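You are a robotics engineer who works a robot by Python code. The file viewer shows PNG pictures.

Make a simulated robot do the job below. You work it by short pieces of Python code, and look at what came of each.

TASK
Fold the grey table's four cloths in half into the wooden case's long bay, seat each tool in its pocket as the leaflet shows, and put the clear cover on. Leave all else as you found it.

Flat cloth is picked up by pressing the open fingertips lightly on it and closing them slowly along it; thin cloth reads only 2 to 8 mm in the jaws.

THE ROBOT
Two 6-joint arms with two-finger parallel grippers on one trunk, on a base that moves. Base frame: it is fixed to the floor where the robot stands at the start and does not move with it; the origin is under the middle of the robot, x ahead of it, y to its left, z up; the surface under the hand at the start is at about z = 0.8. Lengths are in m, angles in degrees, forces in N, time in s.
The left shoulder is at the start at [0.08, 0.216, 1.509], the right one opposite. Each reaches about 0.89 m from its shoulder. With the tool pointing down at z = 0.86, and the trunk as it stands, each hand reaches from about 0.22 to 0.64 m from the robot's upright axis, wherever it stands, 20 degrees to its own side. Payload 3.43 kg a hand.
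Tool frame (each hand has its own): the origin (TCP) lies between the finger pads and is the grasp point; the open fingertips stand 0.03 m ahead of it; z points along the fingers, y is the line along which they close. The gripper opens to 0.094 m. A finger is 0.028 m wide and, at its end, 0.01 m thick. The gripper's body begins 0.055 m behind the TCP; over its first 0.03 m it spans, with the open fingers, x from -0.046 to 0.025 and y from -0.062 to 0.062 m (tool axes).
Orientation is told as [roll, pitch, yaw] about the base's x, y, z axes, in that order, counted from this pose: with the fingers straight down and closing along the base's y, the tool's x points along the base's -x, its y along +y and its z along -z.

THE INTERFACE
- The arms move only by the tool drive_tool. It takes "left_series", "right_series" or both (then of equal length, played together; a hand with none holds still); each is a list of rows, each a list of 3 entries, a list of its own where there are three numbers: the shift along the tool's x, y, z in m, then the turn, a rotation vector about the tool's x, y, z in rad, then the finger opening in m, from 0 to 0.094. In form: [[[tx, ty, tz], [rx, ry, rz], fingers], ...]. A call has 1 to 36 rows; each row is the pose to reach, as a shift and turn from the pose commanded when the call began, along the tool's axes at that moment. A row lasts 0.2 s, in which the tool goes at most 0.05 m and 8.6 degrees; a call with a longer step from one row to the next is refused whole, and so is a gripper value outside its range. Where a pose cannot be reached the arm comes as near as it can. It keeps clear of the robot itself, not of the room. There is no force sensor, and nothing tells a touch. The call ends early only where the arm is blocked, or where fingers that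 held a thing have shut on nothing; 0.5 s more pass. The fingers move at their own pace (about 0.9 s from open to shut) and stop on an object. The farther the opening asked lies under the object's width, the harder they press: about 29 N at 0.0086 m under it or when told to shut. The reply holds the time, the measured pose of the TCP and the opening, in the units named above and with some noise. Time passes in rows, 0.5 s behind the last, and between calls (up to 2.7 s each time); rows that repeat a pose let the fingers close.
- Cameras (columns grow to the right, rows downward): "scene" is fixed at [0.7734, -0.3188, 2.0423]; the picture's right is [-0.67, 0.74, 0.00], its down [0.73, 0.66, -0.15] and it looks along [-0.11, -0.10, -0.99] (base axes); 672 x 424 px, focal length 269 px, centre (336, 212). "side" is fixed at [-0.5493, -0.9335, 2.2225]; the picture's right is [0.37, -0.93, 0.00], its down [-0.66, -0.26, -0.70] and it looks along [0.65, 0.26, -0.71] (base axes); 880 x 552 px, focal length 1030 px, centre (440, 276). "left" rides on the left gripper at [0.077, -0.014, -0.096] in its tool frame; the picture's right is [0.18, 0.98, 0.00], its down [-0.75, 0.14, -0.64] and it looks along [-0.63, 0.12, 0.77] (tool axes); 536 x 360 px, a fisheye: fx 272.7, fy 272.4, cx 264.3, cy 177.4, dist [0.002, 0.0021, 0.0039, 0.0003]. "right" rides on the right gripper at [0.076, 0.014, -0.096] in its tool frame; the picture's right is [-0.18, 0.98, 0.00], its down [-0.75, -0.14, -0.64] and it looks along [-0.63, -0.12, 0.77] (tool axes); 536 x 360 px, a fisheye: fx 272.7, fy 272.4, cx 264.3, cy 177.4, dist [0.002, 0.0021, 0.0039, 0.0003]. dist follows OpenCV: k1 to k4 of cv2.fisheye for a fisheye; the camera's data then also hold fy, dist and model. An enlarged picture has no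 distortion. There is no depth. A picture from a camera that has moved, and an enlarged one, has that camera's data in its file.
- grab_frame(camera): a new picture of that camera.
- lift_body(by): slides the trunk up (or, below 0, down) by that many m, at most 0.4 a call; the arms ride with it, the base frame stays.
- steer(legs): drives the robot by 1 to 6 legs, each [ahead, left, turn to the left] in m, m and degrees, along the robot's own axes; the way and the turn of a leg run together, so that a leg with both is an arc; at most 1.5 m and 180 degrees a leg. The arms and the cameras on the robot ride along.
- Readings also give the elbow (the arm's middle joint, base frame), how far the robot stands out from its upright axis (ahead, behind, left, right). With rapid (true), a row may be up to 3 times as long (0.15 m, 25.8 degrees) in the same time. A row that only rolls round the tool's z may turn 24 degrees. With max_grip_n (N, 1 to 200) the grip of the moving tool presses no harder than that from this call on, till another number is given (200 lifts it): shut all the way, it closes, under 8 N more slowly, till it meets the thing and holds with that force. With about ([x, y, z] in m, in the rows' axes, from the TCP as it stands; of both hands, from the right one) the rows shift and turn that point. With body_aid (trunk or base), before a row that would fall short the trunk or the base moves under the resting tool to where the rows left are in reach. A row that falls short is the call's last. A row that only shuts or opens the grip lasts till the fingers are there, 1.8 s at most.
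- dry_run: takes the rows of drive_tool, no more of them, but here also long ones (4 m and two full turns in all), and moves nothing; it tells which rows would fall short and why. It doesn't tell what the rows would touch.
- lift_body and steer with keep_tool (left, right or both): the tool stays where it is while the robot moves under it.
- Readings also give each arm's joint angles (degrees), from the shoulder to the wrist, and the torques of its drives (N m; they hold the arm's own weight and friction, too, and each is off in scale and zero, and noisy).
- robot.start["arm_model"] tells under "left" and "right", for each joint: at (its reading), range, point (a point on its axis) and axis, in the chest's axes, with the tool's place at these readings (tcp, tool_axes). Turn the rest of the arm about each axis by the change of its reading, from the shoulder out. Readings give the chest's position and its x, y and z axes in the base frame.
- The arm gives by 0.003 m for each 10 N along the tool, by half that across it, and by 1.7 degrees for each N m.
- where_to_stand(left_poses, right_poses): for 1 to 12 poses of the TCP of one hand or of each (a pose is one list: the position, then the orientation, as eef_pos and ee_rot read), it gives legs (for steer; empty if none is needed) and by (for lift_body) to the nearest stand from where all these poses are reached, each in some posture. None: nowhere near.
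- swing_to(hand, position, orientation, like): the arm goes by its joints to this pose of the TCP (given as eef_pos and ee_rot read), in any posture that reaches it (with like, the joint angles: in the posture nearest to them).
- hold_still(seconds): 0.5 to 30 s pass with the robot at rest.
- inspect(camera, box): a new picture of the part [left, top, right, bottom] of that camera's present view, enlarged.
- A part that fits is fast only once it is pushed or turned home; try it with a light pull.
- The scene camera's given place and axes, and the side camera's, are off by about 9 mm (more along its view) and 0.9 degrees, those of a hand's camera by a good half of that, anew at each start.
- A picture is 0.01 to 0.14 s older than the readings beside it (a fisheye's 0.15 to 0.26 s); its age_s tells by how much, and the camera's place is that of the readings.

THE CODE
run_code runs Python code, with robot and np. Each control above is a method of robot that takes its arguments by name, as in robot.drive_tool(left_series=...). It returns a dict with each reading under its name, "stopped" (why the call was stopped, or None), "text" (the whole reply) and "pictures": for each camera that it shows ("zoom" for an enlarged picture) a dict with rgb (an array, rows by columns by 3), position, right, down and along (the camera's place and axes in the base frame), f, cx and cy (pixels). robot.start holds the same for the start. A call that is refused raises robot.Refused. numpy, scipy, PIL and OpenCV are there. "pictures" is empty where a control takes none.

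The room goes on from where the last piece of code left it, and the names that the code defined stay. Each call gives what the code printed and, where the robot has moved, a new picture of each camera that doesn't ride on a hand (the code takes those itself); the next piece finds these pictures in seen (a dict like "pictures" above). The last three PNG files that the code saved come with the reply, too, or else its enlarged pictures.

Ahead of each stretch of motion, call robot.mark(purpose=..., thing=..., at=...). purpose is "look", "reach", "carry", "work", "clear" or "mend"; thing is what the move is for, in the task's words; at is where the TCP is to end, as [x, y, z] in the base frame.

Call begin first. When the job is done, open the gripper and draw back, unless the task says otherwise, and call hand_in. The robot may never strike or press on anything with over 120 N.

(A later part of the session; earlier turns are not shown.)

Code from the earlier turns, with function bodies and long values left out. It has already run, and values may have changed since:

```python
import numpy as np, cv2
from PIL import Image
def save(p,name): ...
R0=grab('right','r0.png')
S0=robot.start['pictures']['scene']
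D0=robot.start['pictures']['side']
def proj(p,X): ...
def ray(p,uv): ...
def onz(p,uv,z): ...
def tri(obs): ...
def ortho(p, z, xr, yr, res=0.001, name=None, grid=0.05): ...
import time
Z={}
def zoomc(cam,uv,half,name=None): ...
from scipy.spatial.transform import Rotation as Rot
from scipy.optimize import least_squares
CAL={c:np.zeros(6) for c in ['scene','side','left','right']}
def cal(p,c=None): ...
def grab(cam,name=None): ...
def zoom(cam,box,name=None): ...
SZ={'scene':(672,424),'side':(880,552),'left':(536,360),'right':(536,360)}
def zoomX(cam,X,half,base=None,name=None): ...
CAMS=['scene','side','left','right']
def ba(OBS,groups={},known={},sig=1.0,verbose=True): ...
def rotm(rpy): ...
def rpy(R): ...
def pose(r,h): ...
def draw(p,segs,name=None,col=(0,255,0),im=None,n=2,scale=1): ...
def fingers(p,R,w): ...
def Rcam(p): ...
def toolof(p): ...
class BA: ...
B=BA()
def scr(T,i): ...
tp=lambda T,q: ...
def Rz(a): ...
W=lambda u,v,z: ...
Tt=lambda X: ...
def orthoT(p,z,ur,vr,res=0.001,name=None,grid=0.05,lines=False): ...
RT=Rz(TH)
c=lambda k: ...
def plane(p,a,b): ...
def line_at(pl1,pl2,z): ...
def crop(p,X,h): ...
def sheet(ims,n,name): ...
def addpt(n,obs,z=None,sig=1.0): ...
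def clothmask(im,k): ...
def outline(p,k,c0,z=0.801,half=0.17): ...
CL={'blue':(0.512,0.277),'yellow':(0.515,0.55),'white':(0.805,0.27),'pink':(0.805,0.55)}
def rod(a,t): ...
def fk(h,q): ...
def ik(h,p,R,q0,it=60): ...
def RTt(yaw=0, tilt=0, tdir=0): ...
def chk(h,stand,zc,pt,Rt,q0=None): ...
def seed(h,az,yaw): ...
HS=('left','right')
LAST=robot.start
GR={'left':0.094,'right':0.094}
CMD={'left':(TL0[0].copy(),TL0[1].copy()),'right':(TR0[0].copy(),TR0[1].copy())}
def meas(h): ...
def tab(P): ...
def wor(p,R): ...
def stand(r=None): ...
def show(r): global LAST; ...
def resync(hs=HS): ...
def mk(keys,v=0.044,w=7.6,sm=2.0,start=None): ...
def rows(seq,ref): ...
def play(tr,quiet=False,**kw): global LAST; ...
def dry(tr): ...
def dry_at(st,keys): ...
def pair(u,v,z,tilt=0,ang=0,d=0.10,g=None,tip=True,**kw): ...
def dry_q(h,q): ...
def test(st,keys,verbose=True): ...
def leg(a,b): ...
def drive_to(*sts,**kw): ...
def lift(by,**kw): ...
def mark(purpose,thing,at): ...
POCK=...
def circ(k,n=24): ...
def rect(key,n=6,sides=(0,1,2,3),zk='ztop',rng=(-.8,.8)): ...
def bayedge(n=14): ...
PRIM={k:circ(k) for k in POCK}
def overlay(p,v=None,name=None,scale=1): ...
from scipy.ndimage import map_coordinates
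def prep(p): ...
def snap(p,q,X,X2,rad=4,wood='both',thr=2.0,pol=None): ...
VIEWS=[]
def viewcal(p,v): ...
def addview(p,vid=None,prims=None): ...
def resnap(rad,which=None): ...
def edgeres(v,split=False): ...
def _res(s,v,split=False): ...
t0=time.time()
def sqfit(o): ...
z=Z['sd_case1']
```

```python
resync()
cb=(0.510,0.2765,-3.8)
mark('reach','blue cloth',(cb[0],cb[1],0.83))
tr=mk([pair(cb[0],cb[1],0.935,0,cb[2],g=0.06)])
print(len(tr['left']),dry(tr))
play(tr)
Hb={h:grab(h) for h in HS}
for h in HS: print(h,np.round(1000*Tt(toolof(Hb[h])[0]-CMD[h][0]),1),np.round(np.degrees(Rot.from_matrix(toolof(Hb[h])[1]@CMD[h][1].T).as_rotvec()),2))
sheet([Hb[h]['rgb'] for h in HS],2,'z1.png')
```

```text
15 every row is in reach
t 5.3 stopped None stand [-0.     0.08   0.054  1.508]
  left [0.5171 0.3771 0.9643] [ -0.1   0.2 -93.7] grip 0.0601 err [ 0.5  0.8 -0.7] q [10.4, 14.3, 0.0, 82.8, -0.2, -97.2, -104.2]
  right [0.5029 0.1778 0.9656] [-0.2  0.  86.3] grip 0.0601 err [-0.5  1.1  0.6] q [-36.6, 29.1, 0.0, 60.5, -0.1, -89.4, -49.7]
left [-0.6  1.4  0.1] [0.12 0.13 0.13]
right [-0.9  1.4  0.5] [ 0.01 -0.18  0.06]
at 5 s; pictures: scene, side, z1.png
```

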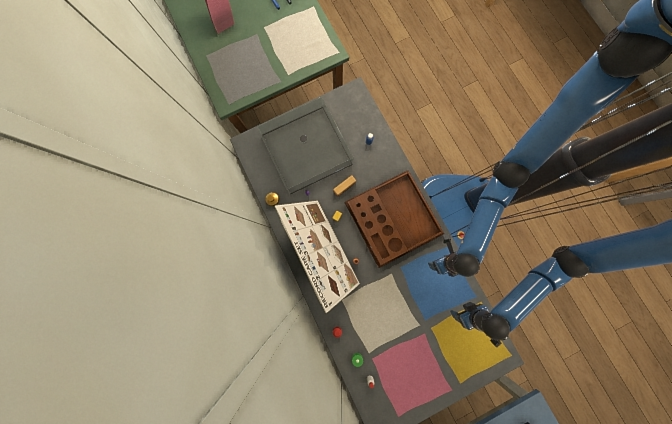

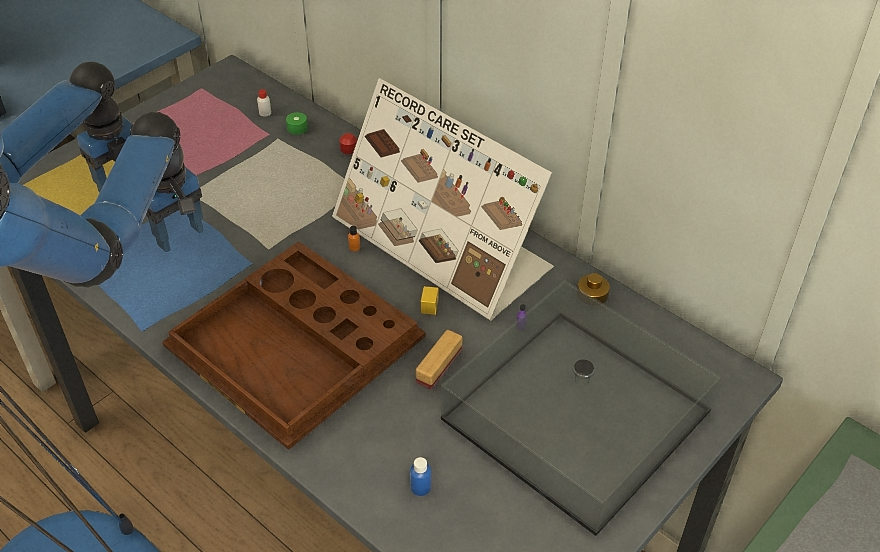

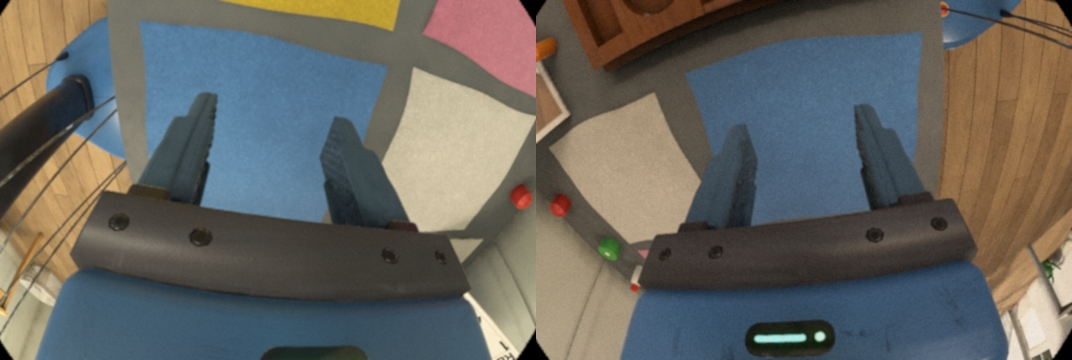

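```python
CN={'bl':'blue','wh':'white','ye':'yellow','pk':'pink'}
CQ={'blue':(0.510,0.2765,-3.8),'yellow':(0.5107,0.5557,-1.0),'white':(0.800,0.277,0.0),'pink':(0.7997,0.5555,-3.0)}
def cguess(n):
    if n in B.v: return Tt(np.r_[B.v[n][:2],0])[:2]
    c=CQ[CN[n[:2]]]; return np.array(c[:2])+Rz(np.radians(c[2]))[:2,:2]@np.array([.125*(1 if n[2]=='F' else -1),.123*(1 if n[3]=='L' else -1)])
def corner(p,n,h=0.014,res=0.0002):
    g=cguess(n); sg=np.array([1 if n[2]=='F' else -1,1 if n[3]=='L' else -1])
    for it in range(2):
        im=orthoT(p,0.802,(g[0]-h,g[0]+h),(g[1]-h,g[1]+h),res,grid=0).astype(float); im=cv2.GaussianBlur(im,(0,0),1.5); N=im.shape[0]
        at=lambda d:im[int((h-d[0])/res)-4:int((h-d[0])/res)+5,int((h-d[1])/res)-4:int((h-d[1])/res)+5].mean((0,1))
        ci=at(-sg*0.009); co=(at(sg*[0.008,-0.006])+at(sg*[-0.006,0.008]))/2
        if np.linalg.norm(ci-co)<25: return None
        a=(im-co)@(ci-co)/np.sum((ci-co)**2); m=(a>0.5).astype(np.uint8)
        nl,lab=cv2.connectedComponents(m); m=(lab==lab[int((h+sg[0]*.009)/res),int((h+sg[1]*.009)/res)]).astype(np.uint8)
        cs,_=cv2.findContours(m,cv2.RETR_EXTERNAL,cv2.CHAIN_APPROX_NONE)
        if not cs: return None
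        c=max(cs,key=len)[:,0]; q=np.c_[g[0]+h-c[:,1]*res,g[1]+h-c[:,0]*res]; q=q[(c.min(1)>1)&(c.max(1)<N-2)]
        if len(q)<30: return None
        t=q[np.argmax(q@sg)]; d=(t-q)*sg; r=np.linalg.norm(d,axis=1); L=[]
        for sel in((r>.002)&(r<.009)&(d[:,0]>d[:,1]),(r>.002)&(r<.009)&(d[:,0]<d[:,1])):
            if sel.sum()<12: return None
            mu=q[sel].mean(0); _,S,V=np.linalg.svd(q[sel]-mu)
            if S[1]/np.sqrt(sel.sum())>0.00025: return None
            L.append((V[1],V[1]@mu))
        if abs(L[0][0]@L[1][0])>0.5: return None
        g=np.linalg.solve([L[0][0],L[1][0]],[L[0][1],L[1][1]])+sg*res*0.5
    return g
ALLC=[a+b for a in CN for b in('NL','NR','FL','FR')]
def gripmask(cam):
    im=np.asarray(grab(cam)['rgb']); return im
def shots(cam,vid,names,half=22):
    base=grab(cam); out=[]
    for n in names:
        X=W(*cguess(n),0.802); u=proj(cal(base),X); Wd,H=SZ[cam]
        if not(6<u[0]<Wd-6 and 6<u[1]<H-6): continue
        z=zoomX(cam,X,half,base); g=corner(z,n)
        if g is not None: z['view']=('V_'+vid if cam in HS else None); out.append((z,n,proj(cal(z),W(*g,0.802)),g))
    return out
CO=[]
for cam,vid in(('left','l2'),('right','r2'),('side',''),('scene','')):
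    s=shots(cam,vid,ALLC); CO+=s; print(cam,[(n,np.round(g,4).tolist()) for _,n,_,g in s])
z=zoom('right',[20,0,260,90]); addview(z,'r2',['brass','brush','far','lr'])
r=lift(-0.10)
Hb={h:grab(h) for h in HS}; sheet([Hb[h]['rgb'] for h in HS],2,'z1.png')
for cam,vid in(('left','l3'),('right','r3')):
    s=shots(cam,vid,ALLC,30); CO+=s; print(cam,[(n,np.round(g,4).tolist()) for _,n,_,g in s])
```

```text
left [('blNL', [0.3848, 0.4117]), ('blFL', [0.6359, 0.3961]), ('whNL', [0.6641, 0.4032]), ('whFR', [0.9199, 0.1571]), ('yeFR', [0.6292, 0.4333]), ('pkNR', [0.6626, 0.4405])]
right [('blNR', [0.3729, 0.1637]), ('blFL', [0.6381, 0.3974]), ('blFR', [0.6227, 0.1483]), ('whNR', [0.6691, 0.155]), ('whFL', [0.9152, 0.4048]), ('whFR', [0.9185, 0.1571]), ('pkFR', [0.9131, 0.4283])]
side [('blNR', [0.3729, 0.1624]), ('blFR', [0.6241, 0.1468]), ('whNR', [0.6707, 0.1536]), ('whFL', [0.9176, 0.4048]), ('pkFL', [0.9238, 0.6777]), ('pkFR', [0.9158, 0.4287])]
scene [('blNL', [0.3866, 0.4127]), ('blFL', [0.6378, 0.3973]), ('blFR', [0.6251, 0.1484]), ('whNL', [0.667, 0.4039]), ('whNR', [0.672, 0.1554]), ('whFL', [0.9186, 0.4057]), ('yeNL', [0.3798, 0.6851]), ('yeFL', [0.6315, 0.6824]), ('yeFR', [0.6317, 0.4341]), ('pkNL', [0.6737, 0.689]), ('pkNR', [0.6654, 0.4412]), ('pkFL', [0.9246, 0.6778]), ('pkFR', [0.9167, 0.4299])]
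t 7.1 stopped None stand [-0.     0.08   0.054  1.409]
  left [0.5173 0.3775 0.8646] [ -0.1   0.2 -93.7] grip 0.0601 err [ 0.9 -0.5 -0.8] q [10.4, 14.4, 0.0, 82.7, -0.2, -97.2, -104.2]
  right [0.5026 0.1777 0.8652] [-0.2  0.  86.3] grip 0.0601 err [ 0.4 -0.1  0. ] q [-36.5, 29.1, 0.0, 60.4, -0.1, -89.3, -49.7]
left [('blNL', [0.3846, 0.4128]), ('blFL', [0.6368, 0.3971]), ('whNL', [0.6647, 0.4043]), ('whFR', [0.9226, 0.1563]), ('yeNR', [0.378, 0.4369]), ('yeFR', [0.6298, 0.4345]), ('pkNR', [0.6632, 0.4417])]
right [('blNR', [0.3728, 0.1627]), ('blFR', [0.6214, 0.1475]), ('whNR', [0.6671, 0.1544]), ('whFL', [0.9105, 0.402]), ('pkFR', [0.9088, 0.4252])]
at 7 s; pictures: scene, side, z1.png
```

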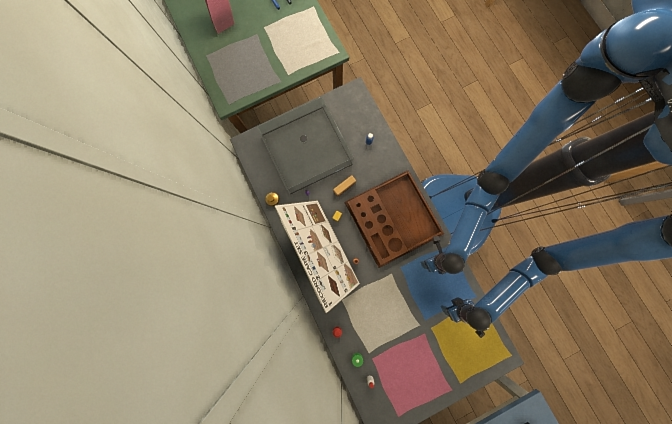

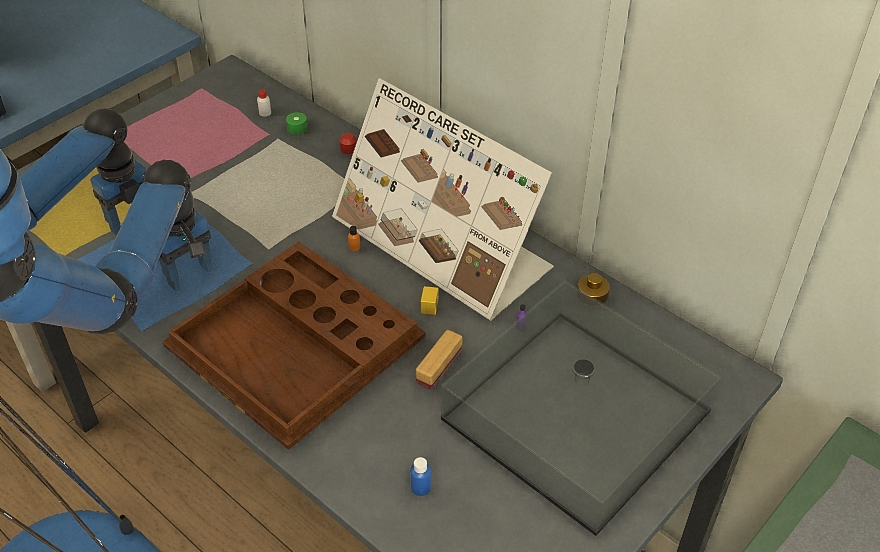

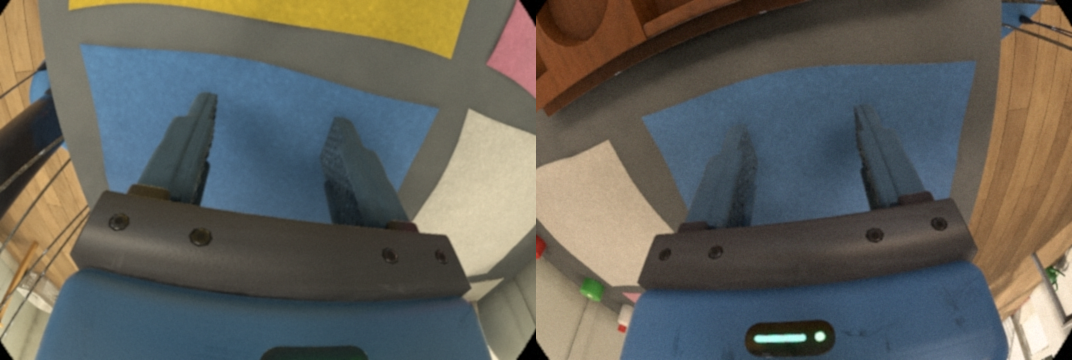

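```python
def needview(n):
    if n and n not in B.v: B.add(n,np.zeros(6),(np.zeros(6),np.array([.0004]*3+[.0008]*3)))
# corners get their own heights, tied loosely to the cloth plane
old=[o for o in B.obs if o[4] in ALLC]; B.obs=[o for o in B.obs if o[4] not in ALLC]
for n in ALLC:
    g=cguess(n); B.v[n]=W(*g,0.802)
for p,uv,fn,sig,n in old: B.see(p,uv,lambda v,n=n:v[n],1.5,n)
for z,n,uv,g in CO:
    needview(z.get('view')); d=np.linalg.norm(z['position']-W(*g,.802))
    B.see(z,uv,lambda v,n=n:v[n],max(1.0,(0.0002 if z['cam'] in HS else 0.0003)/d*z['f']),n)
B.extra=[edgeres,lambda v:np.array([(v[n][2]-v['zt'][0])/0.0007 for n in ALLC])]
def fit(rads=(3,),show=True):
    for rad in rads:
        resnap(rad); B.solve(show and rad==rads[-1])
        for c_ in CAMS: CAL[c_]=B.v[c_].copy()
t0=time.time(); fit((5,3)); B.report(2); print(time.time()-t0)
print([(len(r),round(float(np.median(np.abs(r)))*0.8,2)) for r in edgeres(B.v,True)])
for k in B.v:
    if k[:2] in('V_',) or k in('zt','ztop','cyaw','blk','bayu','P_white','P_brass'): print(k,np.round(B.v[k],4),np.round(B.sd[k]*1000,1))
for n in ALLC: print(n,np.round(Tt(B.v[n]),4))
```

```text
scene [-4.  -6.3 11.3] [ 0.1  -0.75 -0.2 ] sd [2.2 2.  1.1] [0.09 0.1  0.04]
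side [2.  1.7 2.9] [-0.55  0.22  0.04] sd [1.3 1.2 1.6] [0.04 0.04 0.04]
left [-4.6  5.8  4.3] [ 0.25  0.1  -0.58] sd [0.2 0.4 0.6] [0.06 0.05 0.05]
right [-2.1  2.6 -9.6] [-0.29  0.36  0.01] sd [0.2 0.4 0.6] [0.06 0.05 0.05]
cost 116.20239345908524 1723
yeFR side [ 3.8 -1.4]
blFL right [ 3.6 -0.8]
16.488412141799927
[(231, 0.18), (248, 0.1), (248, 0.09), (126, 0.1), (163, 0.11), (241, 0.19), (57, 0.17), (36, 0.19), (49, 0.13)]
zt [0.8012] [0.7]
ztop [0.84] [0.6]
P_brass [0.6029 0.0476 0.0313] [0.2 0.3 0. ]
P_white [ 0.6033 -0.1819  0.0151] [0.3 0.3 0. ]
cyaw [0.0017] [0.8]
blk [ 0.5448 -0.0602  0.157   0.1568] [0.4 0.3 0.2 0.1]
bayu [0.0204] [0.2]
V_l1 [ 0.0017  0.0002  0.0005 -0.0002  0.     -0.0009] [0.4 0.5 0.5 1.2 1.  0.9]
V_l0 [ 0.0002  0.0001 -0.0002 -0.0003  0.0001 -0.    ] [0.3 0.3 0.4 0.7 0.7 0.7]
V_r1 [ 0.0002  0.0004 -0.0002 -0.0007  0.0006  0.0006] [0.4 0.4 0.4 0.8 0.7 0.8]
V_r0 [-0.0001  0.0001 -0.0001 -0.0002 -0.0001  0.0001] [0.3 0.3 0.4 0.7 0.7 0.8]
V_r2 [ 0.0002  0.0002  0.      0.0008  0.0002 -0.0008] [0.3 0.3 0.3 0.7 0.6 0.7]
V_l2 [ 0.0003 -0.0001 -0.0003  0.0003  0.0001  0.0002] [0.3 0.3 0.3 0.7 0.7 0.6]
V_l3 [ 0.0001  0.      0.001   0.0001 -0.0001 -0.0001] [0.3 0.3 0.3 0.7 0.7 0.6]
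V_r3 [-0.0003  0.0005 -0.0001 -0.0004 -0.0007  0.    ] [0.3 0.3 0.3 0.7 0.7 0.6]
blNL [0.3847 0.4125 0.8014]
blNR [0.3725 0.1631 0.8012]
blFL [0.6367 0.397  0.802 ]
blFR [0.6237 0.1482 0.801 ]
whNL [0.6654 0.404  0.8012]
whNR [0.6706 0.1553 0.8006]
whFL [0.917  0.4066 0.8006]
whFR [0.9208 0.1578 0.8016]
yeNL [0.3776 0.6853 0.8012]
yeNR [0.378  0.4366 0.8014]
yeFL [0.6295 0.683  0.8012]
yeFR [0.63   0.4343 0.8016]
pkNL [0.6717 0.6897 0.8012]
pkNR [0.6638 0.4415 0.8013]
pkFL [0.9228 0.679  0.801 ]
pkFR [0.9152 0.4306 0.8005]
at 7 s; pictures: none, as the robot has not moved
```

```python
resync()
cb=(0.5092,0.2768,-3.8)
tq0={h:LAST[h+'_joint torques'] for h in HS}
mark('reach','blue cloth',(cb[0],cb[1],0.83))
tr=mk([pair(cb[0],cb[1],0.806,0,cb[2],n=1.5),pair(cb[0],cb[1],0.7995,0,cb[2],n=1.5)],sm=1.0)
r=play(tr)
def devs():
    for h in HS:
        m=meas(h); print(h,'dev mm',np.round(1000*Tt(m[0]-CMD[h][0]),1),'deg',np.round(np.degrees(Tt(Rot.from_matrix(m[1]@CMD[h][1].T).as_rotvec())),2),'tq',LAST[h+'_joint torques'])
devs(); print(tq0)
def hands(name='z1.png'):
    Hb={h:grab(h) for h in HS}; sheet([Hb[h]['rgb'] for h in HS],2,name); return Hb
hands(); zoomX('side',W(0.51,0.2,0.81),55,D0,'z2.png');
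```

```text
t 8.2 stopped None stand [-1.000e-03  7.900e-02  5.900e-02  1.409e+00]
  left [0.5168 0.3758 0.831 ] [  0.    0.3 -93.7] grip 0.0597 err [ 1.  -0.7  1.5] q [10.2, 14.6, 0.0, 76.3, -0.2, -90.8, -104.0]
  right [0.5027 0.1775 0.8312] [-0.2 -0.1 86.3] grip 0.0597 err [0.2 0.4 1.7] q [-36.5, 30.7, 0.0, 51.4, -0.1, -81.9, -49.7]
left dev mm [ 0.1 -0.3  2.1] deg [ 0.12 -0.    0.13] tq [-0.89, 10.48, -0.71, 4.82, 0.03, 0.04, 0.11]
right dev mm [-0.3  0.6  1.6] deg [ 0.1  -0.21  0.04] tq [0.21, 17.32, 0.15, 5.96, 0.07, -0.15, 0.05]
{'left': [-0.52, 12.44, -0.75, 6.27, -0.09, 0.15, 0.06], 'right': [0.2, 18.76, 0.16, 6.89, 0.0, 0.06, 0.05]}
at 8 s; pictures: scene, side, z1.png, z2.png
```

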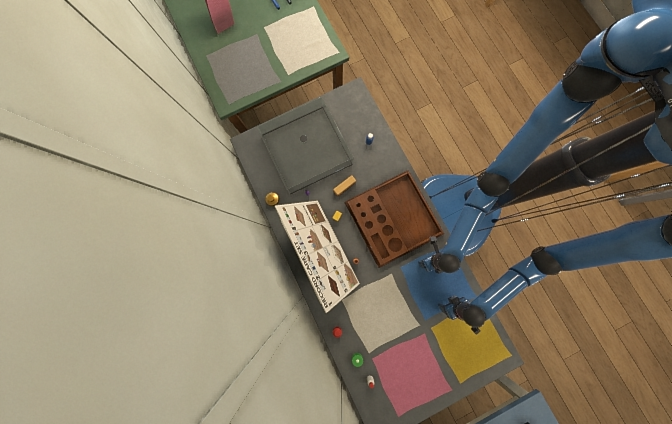

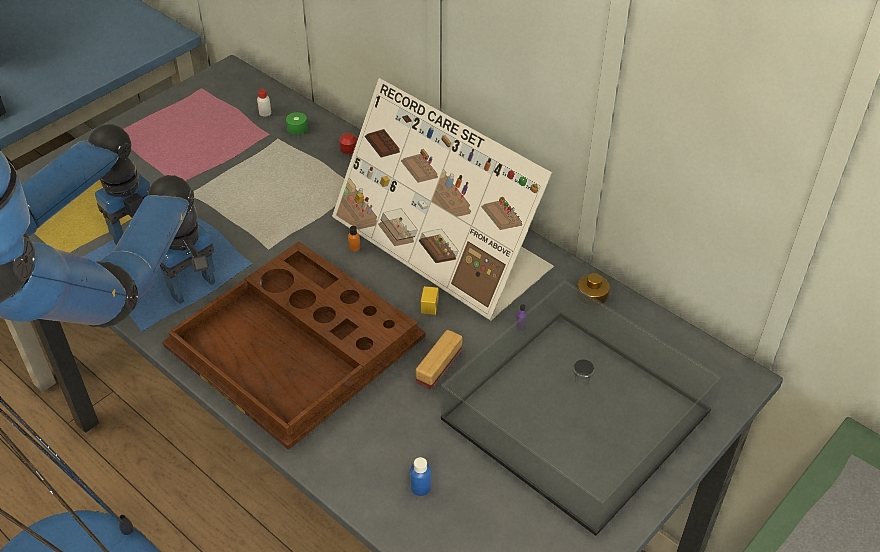

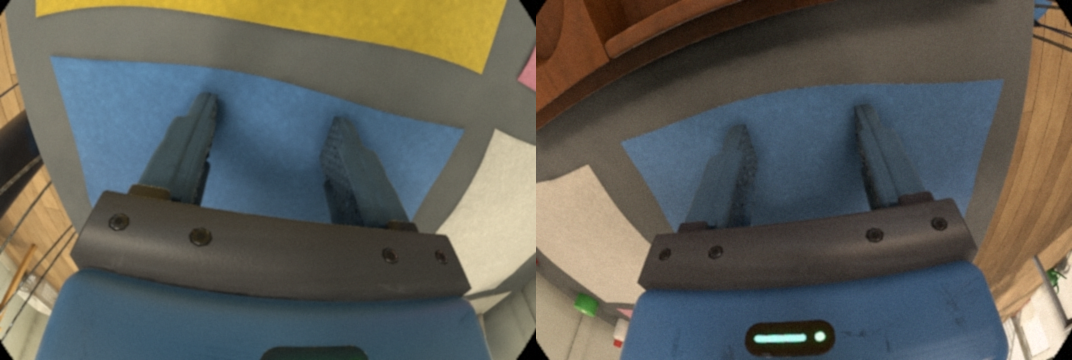

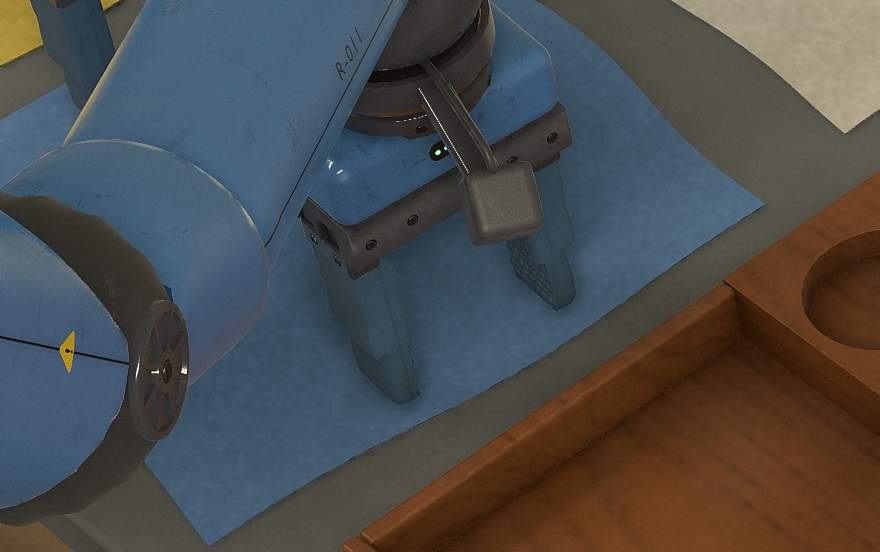

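```python
def gripseq(hs,gs): return {h:[(*tab(CMD[h]),float(g)) for g in gs] for h in hs}
mark('work','blue cloth',(cb[0],cb[1],0.83))
r=play(gripseq(HS,list(np.linspace(0.054,0.006,9))+[0.0]))
devs(); hands(); zoomX('side',W(0.51,0.22,0.81),70,D0,'z2.png');
```

```text
t 16.6 stopped None stand [-1.000e-03  8.000e-02  5.900e-02  1.409e+00]
  left [0.5169 0.376  0.831 ] [  0.1   0.2 -94.1] grip 0.0066 err [ 1.  -0.6  1.5] q [10.3, 14.5, 0.0, 76.4, -0.1, -90.9, -104.5]
  right [0.5017 0.177  0.831 ] [ 0.1 -0.  86.3] grip 0.002 err [-0.8 -0.   1.5] q [-36.4, 30.6, 0.0, 51.5, 0.1, -82.3, -49.9]
left dev mm [ 0.1 -0.1  2.3] deg [ 0.02 -0.02 -0.27] tq [-0.42, 10.78, -0.87, 5.02, -0.08, 0.3, 0.1]
right dev mm [-1.5  0.1  1.5] deg [0.05 0.19 0.06] tq [1.23, 17.25, 0.13, 6.16, -0.44, 0.09, 0.03]
at 17 s; pictures: scene, side, z1.png, z2.png
```

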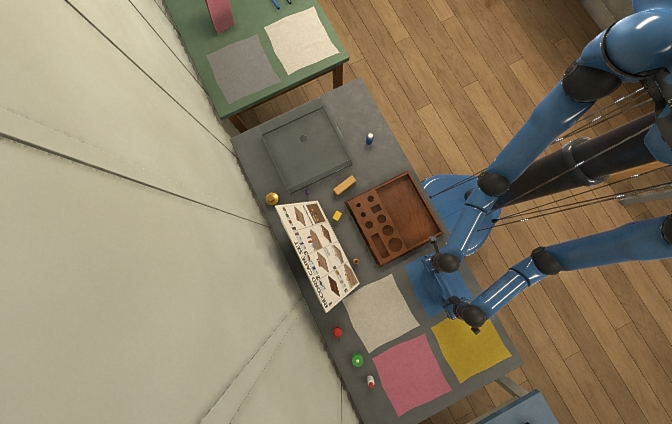

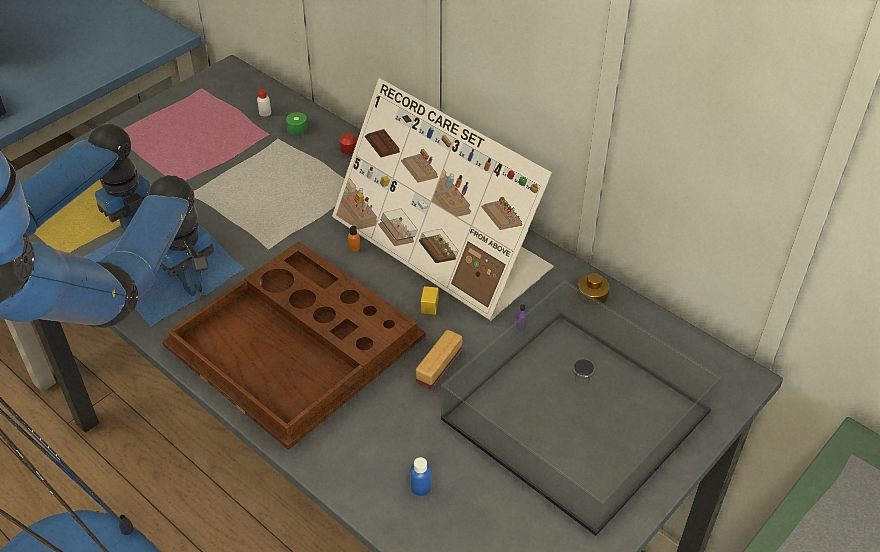

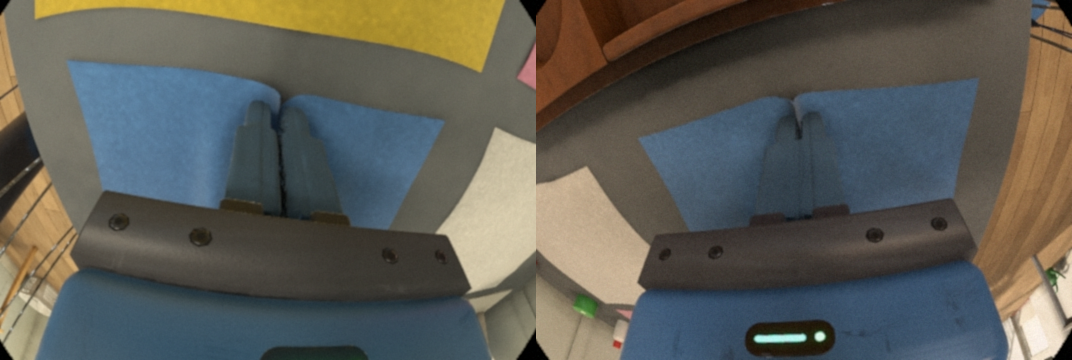

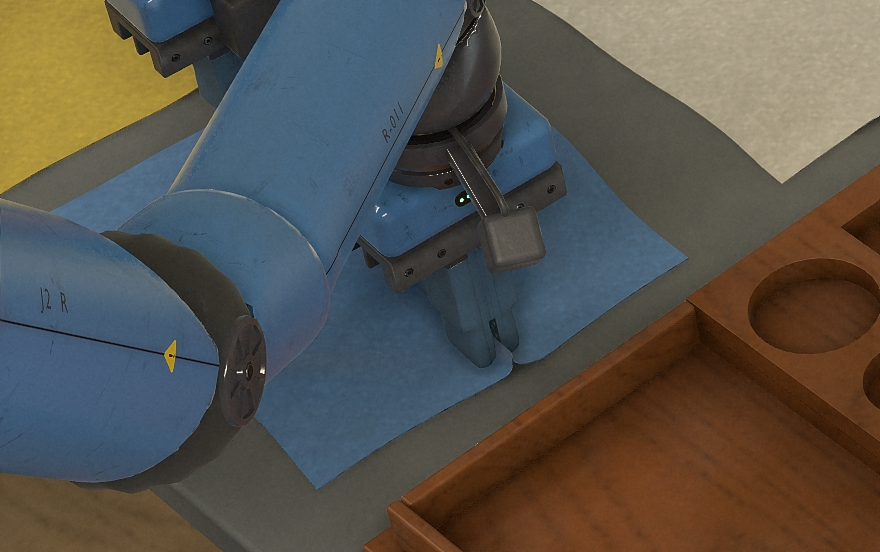

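```python
a=zoom('left',[230,70,330,150]); b=zoom('right',[215,75,315,155]); sheet([a['rgb'],b['rgb']],2,'z1.png')
l=grab('left'); r_=grab('right')
for p,uvs in((l,[(69,60),(445,120)]),(r_,[(103,137),(443,78)])):
    print(np.round(Tt(onz(cal(p),np.array(uvs,float),0.8012)),4))
orthoT(zoom('scene',[390,235,490,335]),0.801,(0.34,0.68),(0.10,0.45),0.0005,'z2.png',0.02);
```

```text
[[0.4003 0.4107 0.8012]
 [0.6178 0.3994 0.8012]]
[[0.6028 0.1487 0.8012]
 [0.3906 0.1601 0.8012]]
at 17 s; pictures: z1.png, z2.png
```

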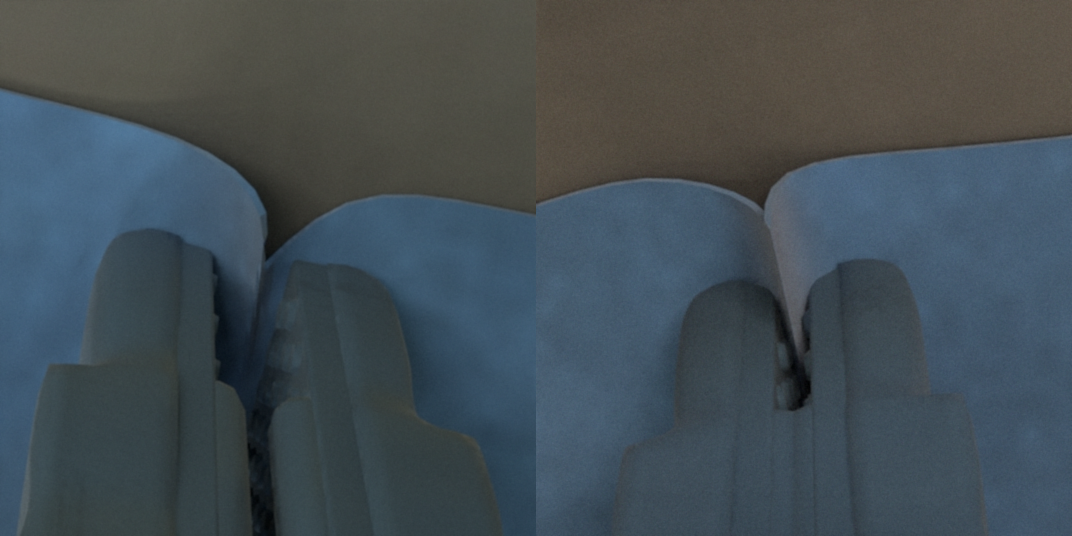

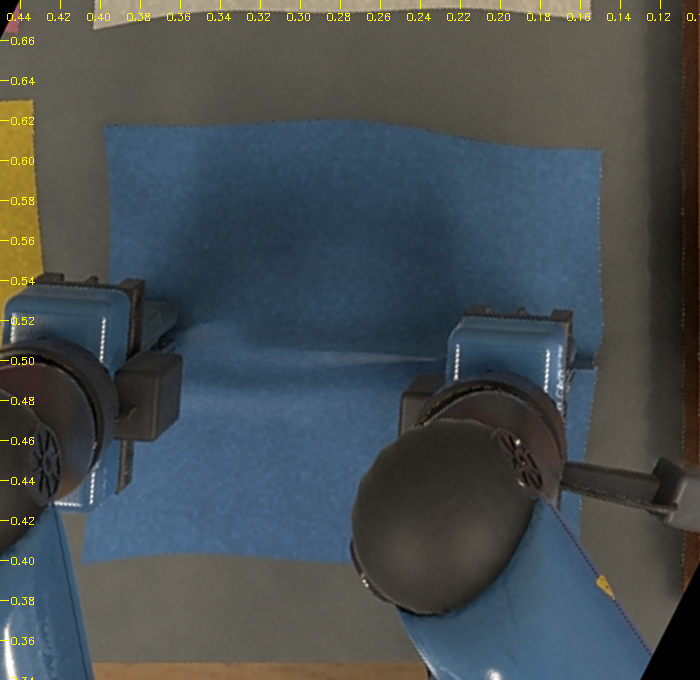

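```python
BV=-0.060
mark('carry','blue cloth',(0.535,BV,0.985))
tr=mk([pair(cb[0],cb[1],0.87,0,cb[2],v=0.02),pair(cb[0],cb[1],0.935,5,cb[2],v=0.028),pair(0.515,0.21,0.965,12,-2,v=0.035),pair(0.535,BV,0.962,20,0,v=0.035)],sm=3)
print(len(tr['left']),dry(tr)); r=play(tr)
devs(); hands(); zoomX('side',W(0.535,BV,0.90),130,D0,'z2.png'); zoomX('scene',W(0.535,BV,0.90),55,S0,'z3.png');
```

```text
Traceback (most recent call last):
  File "code32", line 4, in <module>
    tr=mk([pair(cb[0],cb[1],0.87,0,cb[2],v=0.02),pair(cb[0],cb[1],0.935,5,cb[2],v=0.028),pair(0.515,0.21,0.965,12,-2,v=0.035),pair(0.535,BV,0.962,20,0,v=0.035)],sm=3)
           ~~~~^^^^^^^^^^^^^^^^^^^^^^^^^^^^^^^^^
TypeError: pair() got multiple values for argument 'v'
at 17 s; pictures: none, as the robot has not moved
```

```python
def pair(u,v_,z,tilt=0,ang=0,d=0.10,g=None,**kw):
    k=dict(kw); A=Rz(np.radians(ang))
    for h,s in(('left',1),('right',-1)):
        R=A@RTt(-90*s,tilt,0); k[h]=(np.array([u,v_,z])+A@np.array([0,s*d,0])-0.03*R[:,2],R,g)
    return k
mark('carry','blue cloth',(0.535,BV,0.985))
tr=mk([pair(cb[0],cb[1],0.87,0,cb[2],v=0.02),pair(cb[0],cb[1],0.935,5,cb[2],v=0.028),pair(0.515,0.21,0.965,12,-2,v=0.035),pair(0.535,BV,0.962,20,0,v=0.035)],sm=3)
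t=dry(tr); print(len(tr['left']),t); assert 'every' in t
r=play(tr)
devs(); hands(); zoomX('side',W(0.535,BV,0.90),130,D0,'z2.png'); zoomX('scene',W(0.535,BV,0.90),55,S0,'z3.png');
```

```text
19 every row is in reach
t 17.9 stopped stopped in row 5 (left hand): the held thing left the tool; the commanded pose is now the measured one stand [0.    0.08  0.054 1.409]
  left [0.5165 0.3759 0.8797] [  0.1   0.2 -94.1] grip 0.0 err [  -8.3  335.9 -110.5] q [10.3, 14.1, 0.0, 85.8, -0.1, -99.8, -104.5]
  right [0.5037 0.177  0.8808] [ 0.1 -0.  86.3] grip 0.002 err [ -21.1  337.  -109.4] q [-36.4, 28.9, 0.0, 63.5, 0.0, -92.5, -49.9]
clock: 17.9
left_eef_pos: [0.616, 0.1691, 0.8797]
left_ee_rot: [0.1, 0.2, -114.8]
left_grip_width: 0.0
left_joint angles: [10.3, 14.1, 0.0, 85.8, -0.1, -99.8, -104.5]
left_joint torques: [-0.9, 12.41, -0.93, 6.36, -0.01, -0.04, 0.18]
left_elbow: [0.301, 0.226, 1.067]
right_eef_pos: [0.5337, -0.0125, 0.8808]
right_ee_rot: [0.1, 0.0, 65.6]
right_grip_width: 0.002
right_joint angles: [-36.4, 28.9, 0.0, 63.5, 0.0, -92.5, -49.9]
right_joint torques: [0.2, 18.42, 0.1, 6.78, 0.04, -0.1, 0.03]
right_elbow: [0.227, -0.099, 1.11]
left joints allow a turn about the tool's z of: [60.0, -270.0]
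right joints allow a turn about the tool's z of: [220.0, -120.0]
trunk travel left (down, up): [-0.74, 0.1]
robot x, y, heading: [0.0291, 0.0754, -20.5]
stands out: [0.57, 0.37, 0.4, 0.36]
chest position: [0.0284, 0.0749, 1.4089]
chest axes: [[0.9358, -0.3526, -0.0003], [0.3526, 0.9358, -0.0001], [0.0003, 0.0, 1.0]]
stopped in row 5 (left hand): the held thing left the tool; the commanded pose is now the measured one
Traceback (most recent call last):
  File "code33", line 10, in <module>
    r=play(tr)
  File "code19", line 58, in play
    show(r); print(r['text']); raise RuntimeError('stopped: '+str(r['stopped']))
                               ^^^^^^^^^^^^^^^^^^^^^^^^^^^^^^^^^^^^^^^^^^^^^^^^^
RuntimeError: stopped: stopped in row 5 (left hand): the held thing left the tool; the commanded pose is now the measured one
at 18 s; pictures: scene, side
```

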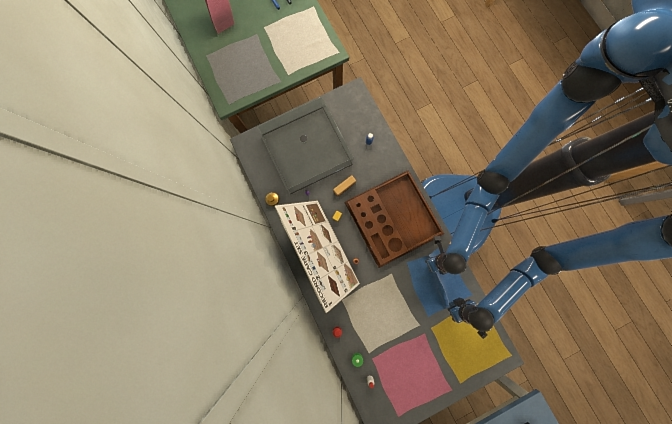

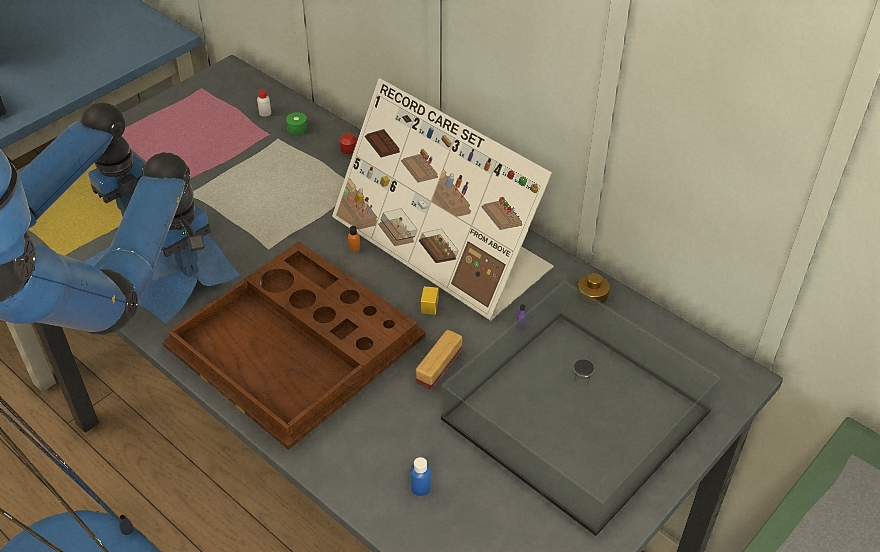

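```python
resync()
hands(); orthoT(zoom('scene',[390,235,490,335]),0.801,(0.34,0.68),(0.10,0.45),0.0005,'z2.png',0.02)
a=zoom('left',[130,20,430,220]); b=zoomX('side',W(0.51,0.25,0.82),70,D0); sheet([a['rgb'],b['rgb']],2,'z3.png')
```

```text
at 18 s; pictures: z1.png, z2.png, z3.png
```

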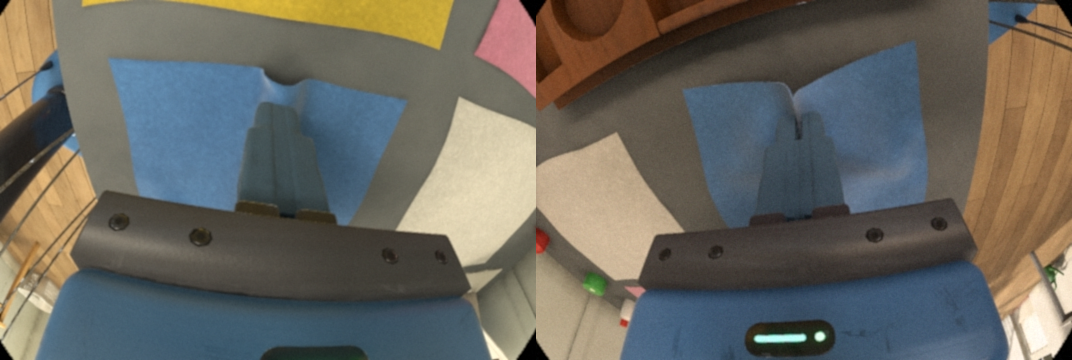

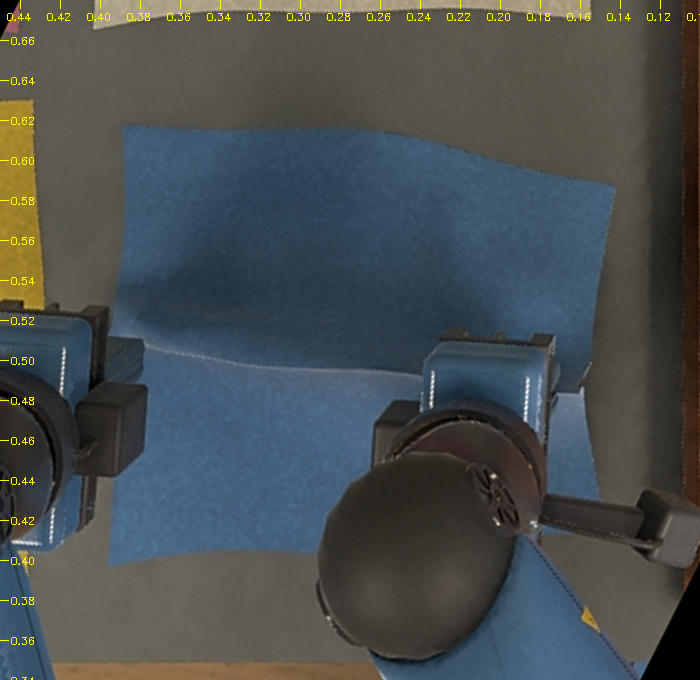

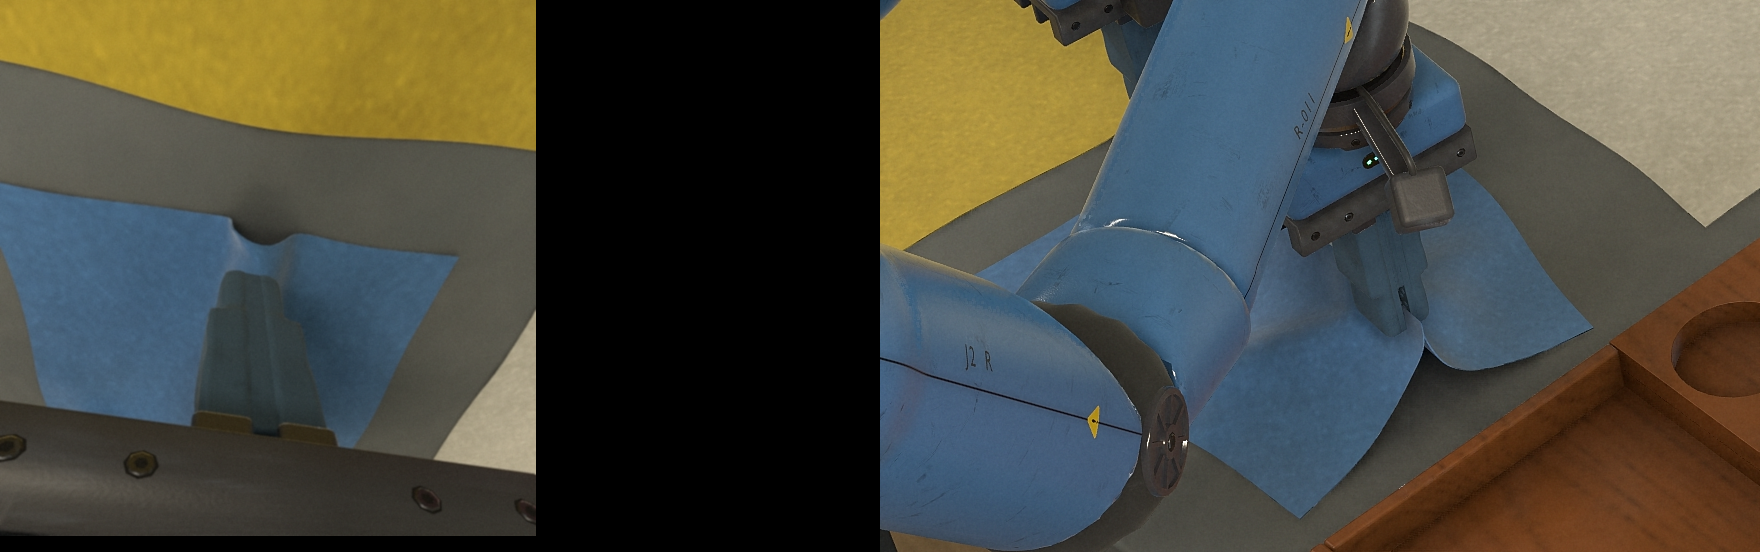

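```python
l=grab('left')
print(np.round(Tt(onz(cal(l),np.array([(110,58),(261,67),(311,80),(406,101)],float),0.8012)),4))
for z in(0.815,0.82,0.825): print(z,np.round(Tt(onz(cal(l),np.array([(287,85)],float),z)),4))
sc=zoom('scene',[420,285,470,325],'z1.png')
orthoT(sc,0.822,(0.46,0.57),(0.30,0.43),0.0002,'z2.png',0.01)
zoom('left',[240,50,330,120],'z3.png');
```

```text
[[0.3989 0.3967 0.8012]
 [0.5068 0.3944 0.8012]
 [0.5411 0.3901 0.8012]
 [0.6166 0.3888 0.8012]]
0.815 [[0.5239 0.3888 0.815 ]]
0.82 [[0.5233 0.3906 0.82  ]]
0.825 [[0.5227 0.3924 0.825 ]]
at 18 s; pictures: z1.png, z2.png, z3.png
```

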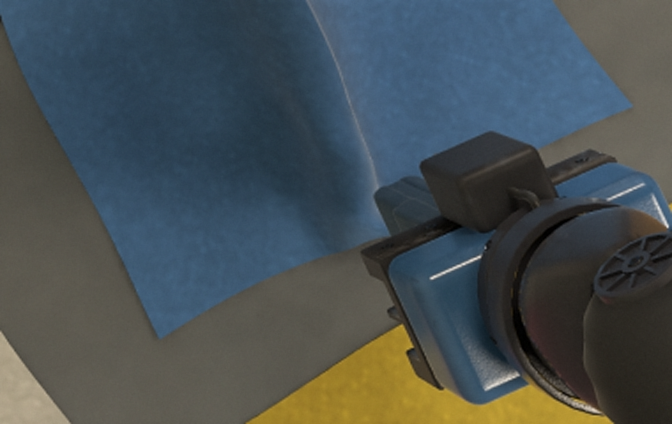

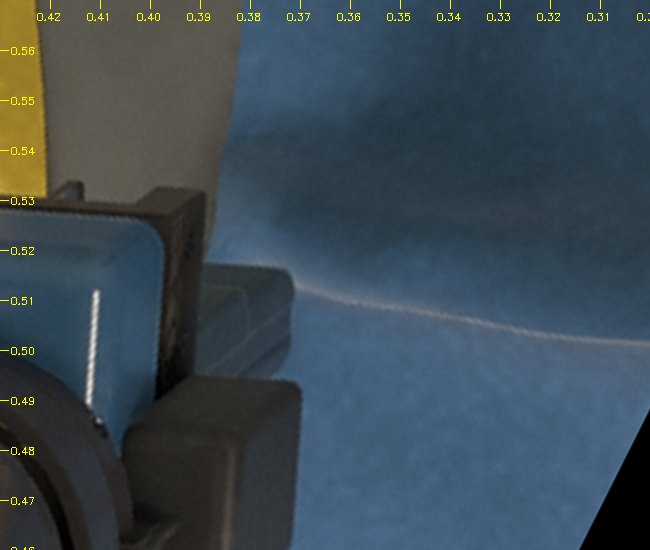

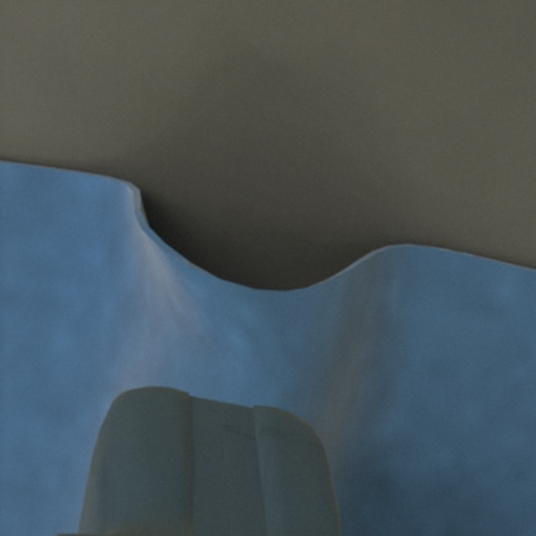

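```python
def one(h,u,v_,z,yaw,tilt=0,tdir=0,g=None,**kw):
    R=RTt(yaw,tilt,tdir); k=dict(kw); k[h]=(np.array([u,v_,z])-0.03*R[:,2],R,g); return k
def play(tr,quiet=False,**kw):
    global LAST
    N=len(next(iter(tr.values())))
    for i in range(0,N,36):
        r=robot.drive_tool(**{h+'_series':rows(s[i:i+36],CMD[h]) for h,s in tr.items()},**kw)
        for h,s in tr.items():
            p,R,g=s[i:i+36][-1]; CMD[h]=wor(p,R); GR[h]=g
        if r['stopped']:
            resync(); show(r); print(r['text']); raise RuntimeError('stopped: '+str(r['stopped']))
    show(r); return r
mark('mend','blue cloth',(0.5155,0.366,0.83))
GR['left']=0.062
tr=mk([one('left',0.5155,0.366,0.84,-94,g=0.062,n=3.5),one('left',0.5155,0.366,0.806,-94,n=2),one('left',0.5155,0.366,0.7998,-94,n=1.5)],sm=1.0)
p,R,_=tr['left'][-1]
gs=list(np.linspace(0.058,0.006,13))+[0.0]*3
tr['left']+=[(p+np.array([0,0,0.0012*(i+1)/len(gs)]),R,float(g)) for i,g in enumerate(gs)]
r=play(tr); devs(); hands()
a=zoom('left',[230,70,330,150],'z2.png')
print(np.round(Tt(onz(cal(grab('left')),np.array([(264,177)],float),0.8012)),4))
```

```text
t 28.9 stopped None stand [-0.     0.08   0.054  1.409]
  left [0.5161 0.3664 0.8323] [  0.1   0.1 -94. ] grip 0.0082 err [0.6 0.4 1.3] q [9.1, 14.0, 0.0, 77.4, -0.1, -91.3, -103.2]
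  right [0.5033 0.1769 0.8806] [ 0.1 -0.  86.3] grip 0.002 err [ 0.2 -0.3  0.1] q [-36.4, 28.9, 0.0, 63.4, 0.0, -92.4, -49.9]
left dev mm [-0.2  0.9  2.1] deg [-0.05 -0.03  0.04] tq [-0.7, 10.82, -1.23, 5.19, 0.05, 0.17, 0.07]
right dev mm [-0.4 -0.1  0.2] deg [ 0.04 -0.06 -0.  ] tq [0.2, 18.33, 0.05, 7.11, 0.01, -0.06, 0.05]
[[0.5153 0.3311 0.8012]]
at 29 s; pictures: scene, side, z1.png, z2.png
```

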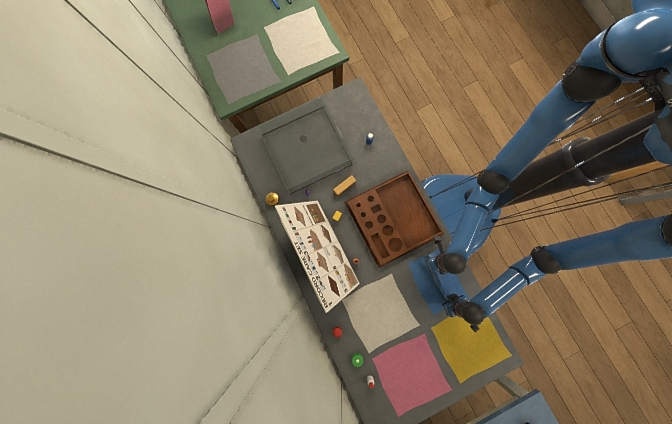

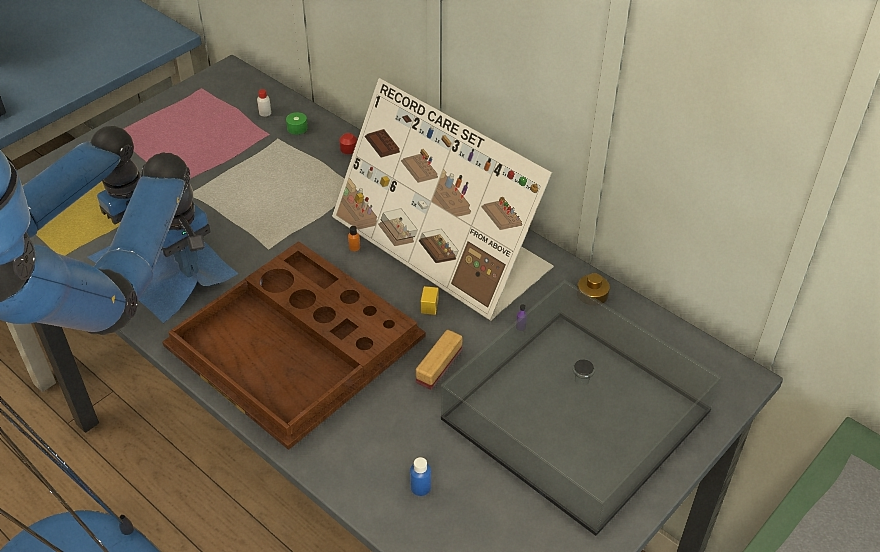

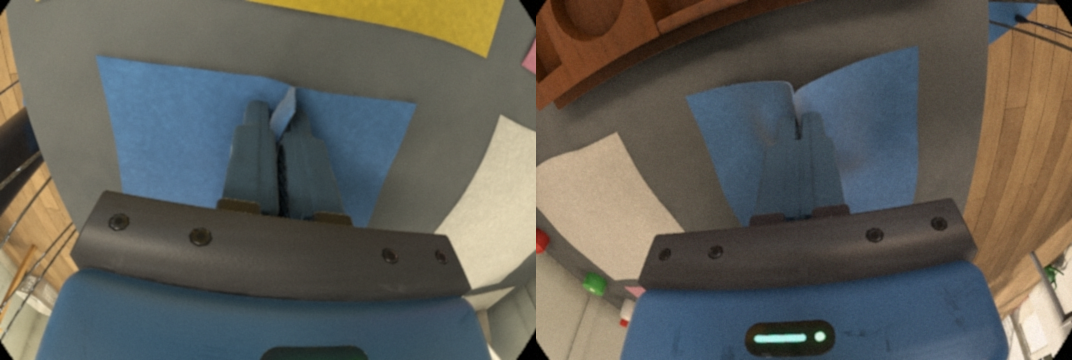

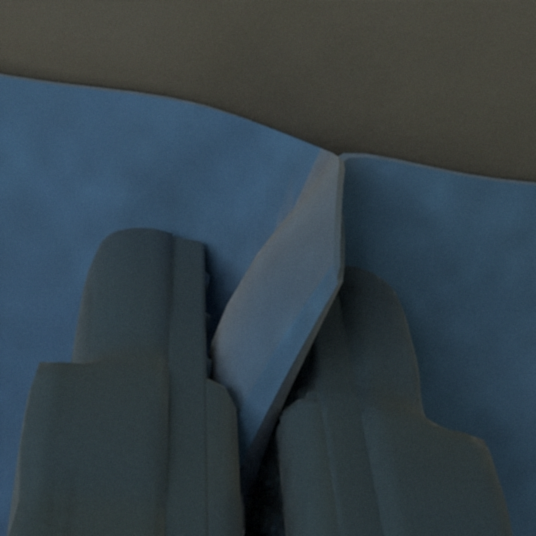

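```python
l=grab('left')
print(np.round(Tt(onz(cal(l),np.array([(97,56),(415,104),(295,87)],float),0.8012)),4))
sc=zoom('scene',[390,235,490,335])
orthoT(sc,0.801,(0.34,0.68),(0.10,0.45),0.0005,'z1.png',0.02)
z=zoom('left',[245,75,315,200]); im=np.clip(z['rgb'].astype(float)*2.2,0,255).astype(np.uint8)
Image.fromarray(cv2.resize(im,None,fx=1.6,fy=1.6,interpolation=cv2.INTER_CUBIC)).save('z2.png')
q=cal(z)
for uv in[(290,165)]: print(z['f'],z['cx'],z['cy'])
```

```text
[[0.4184 0.4017 0.8012]
 [0.5923 0.3943 0.8012]
 [0.5234 0.3906 0.8012]]
1108.6 199.7 442.7
at 29 s; pictures: z1.png, z2.png
```

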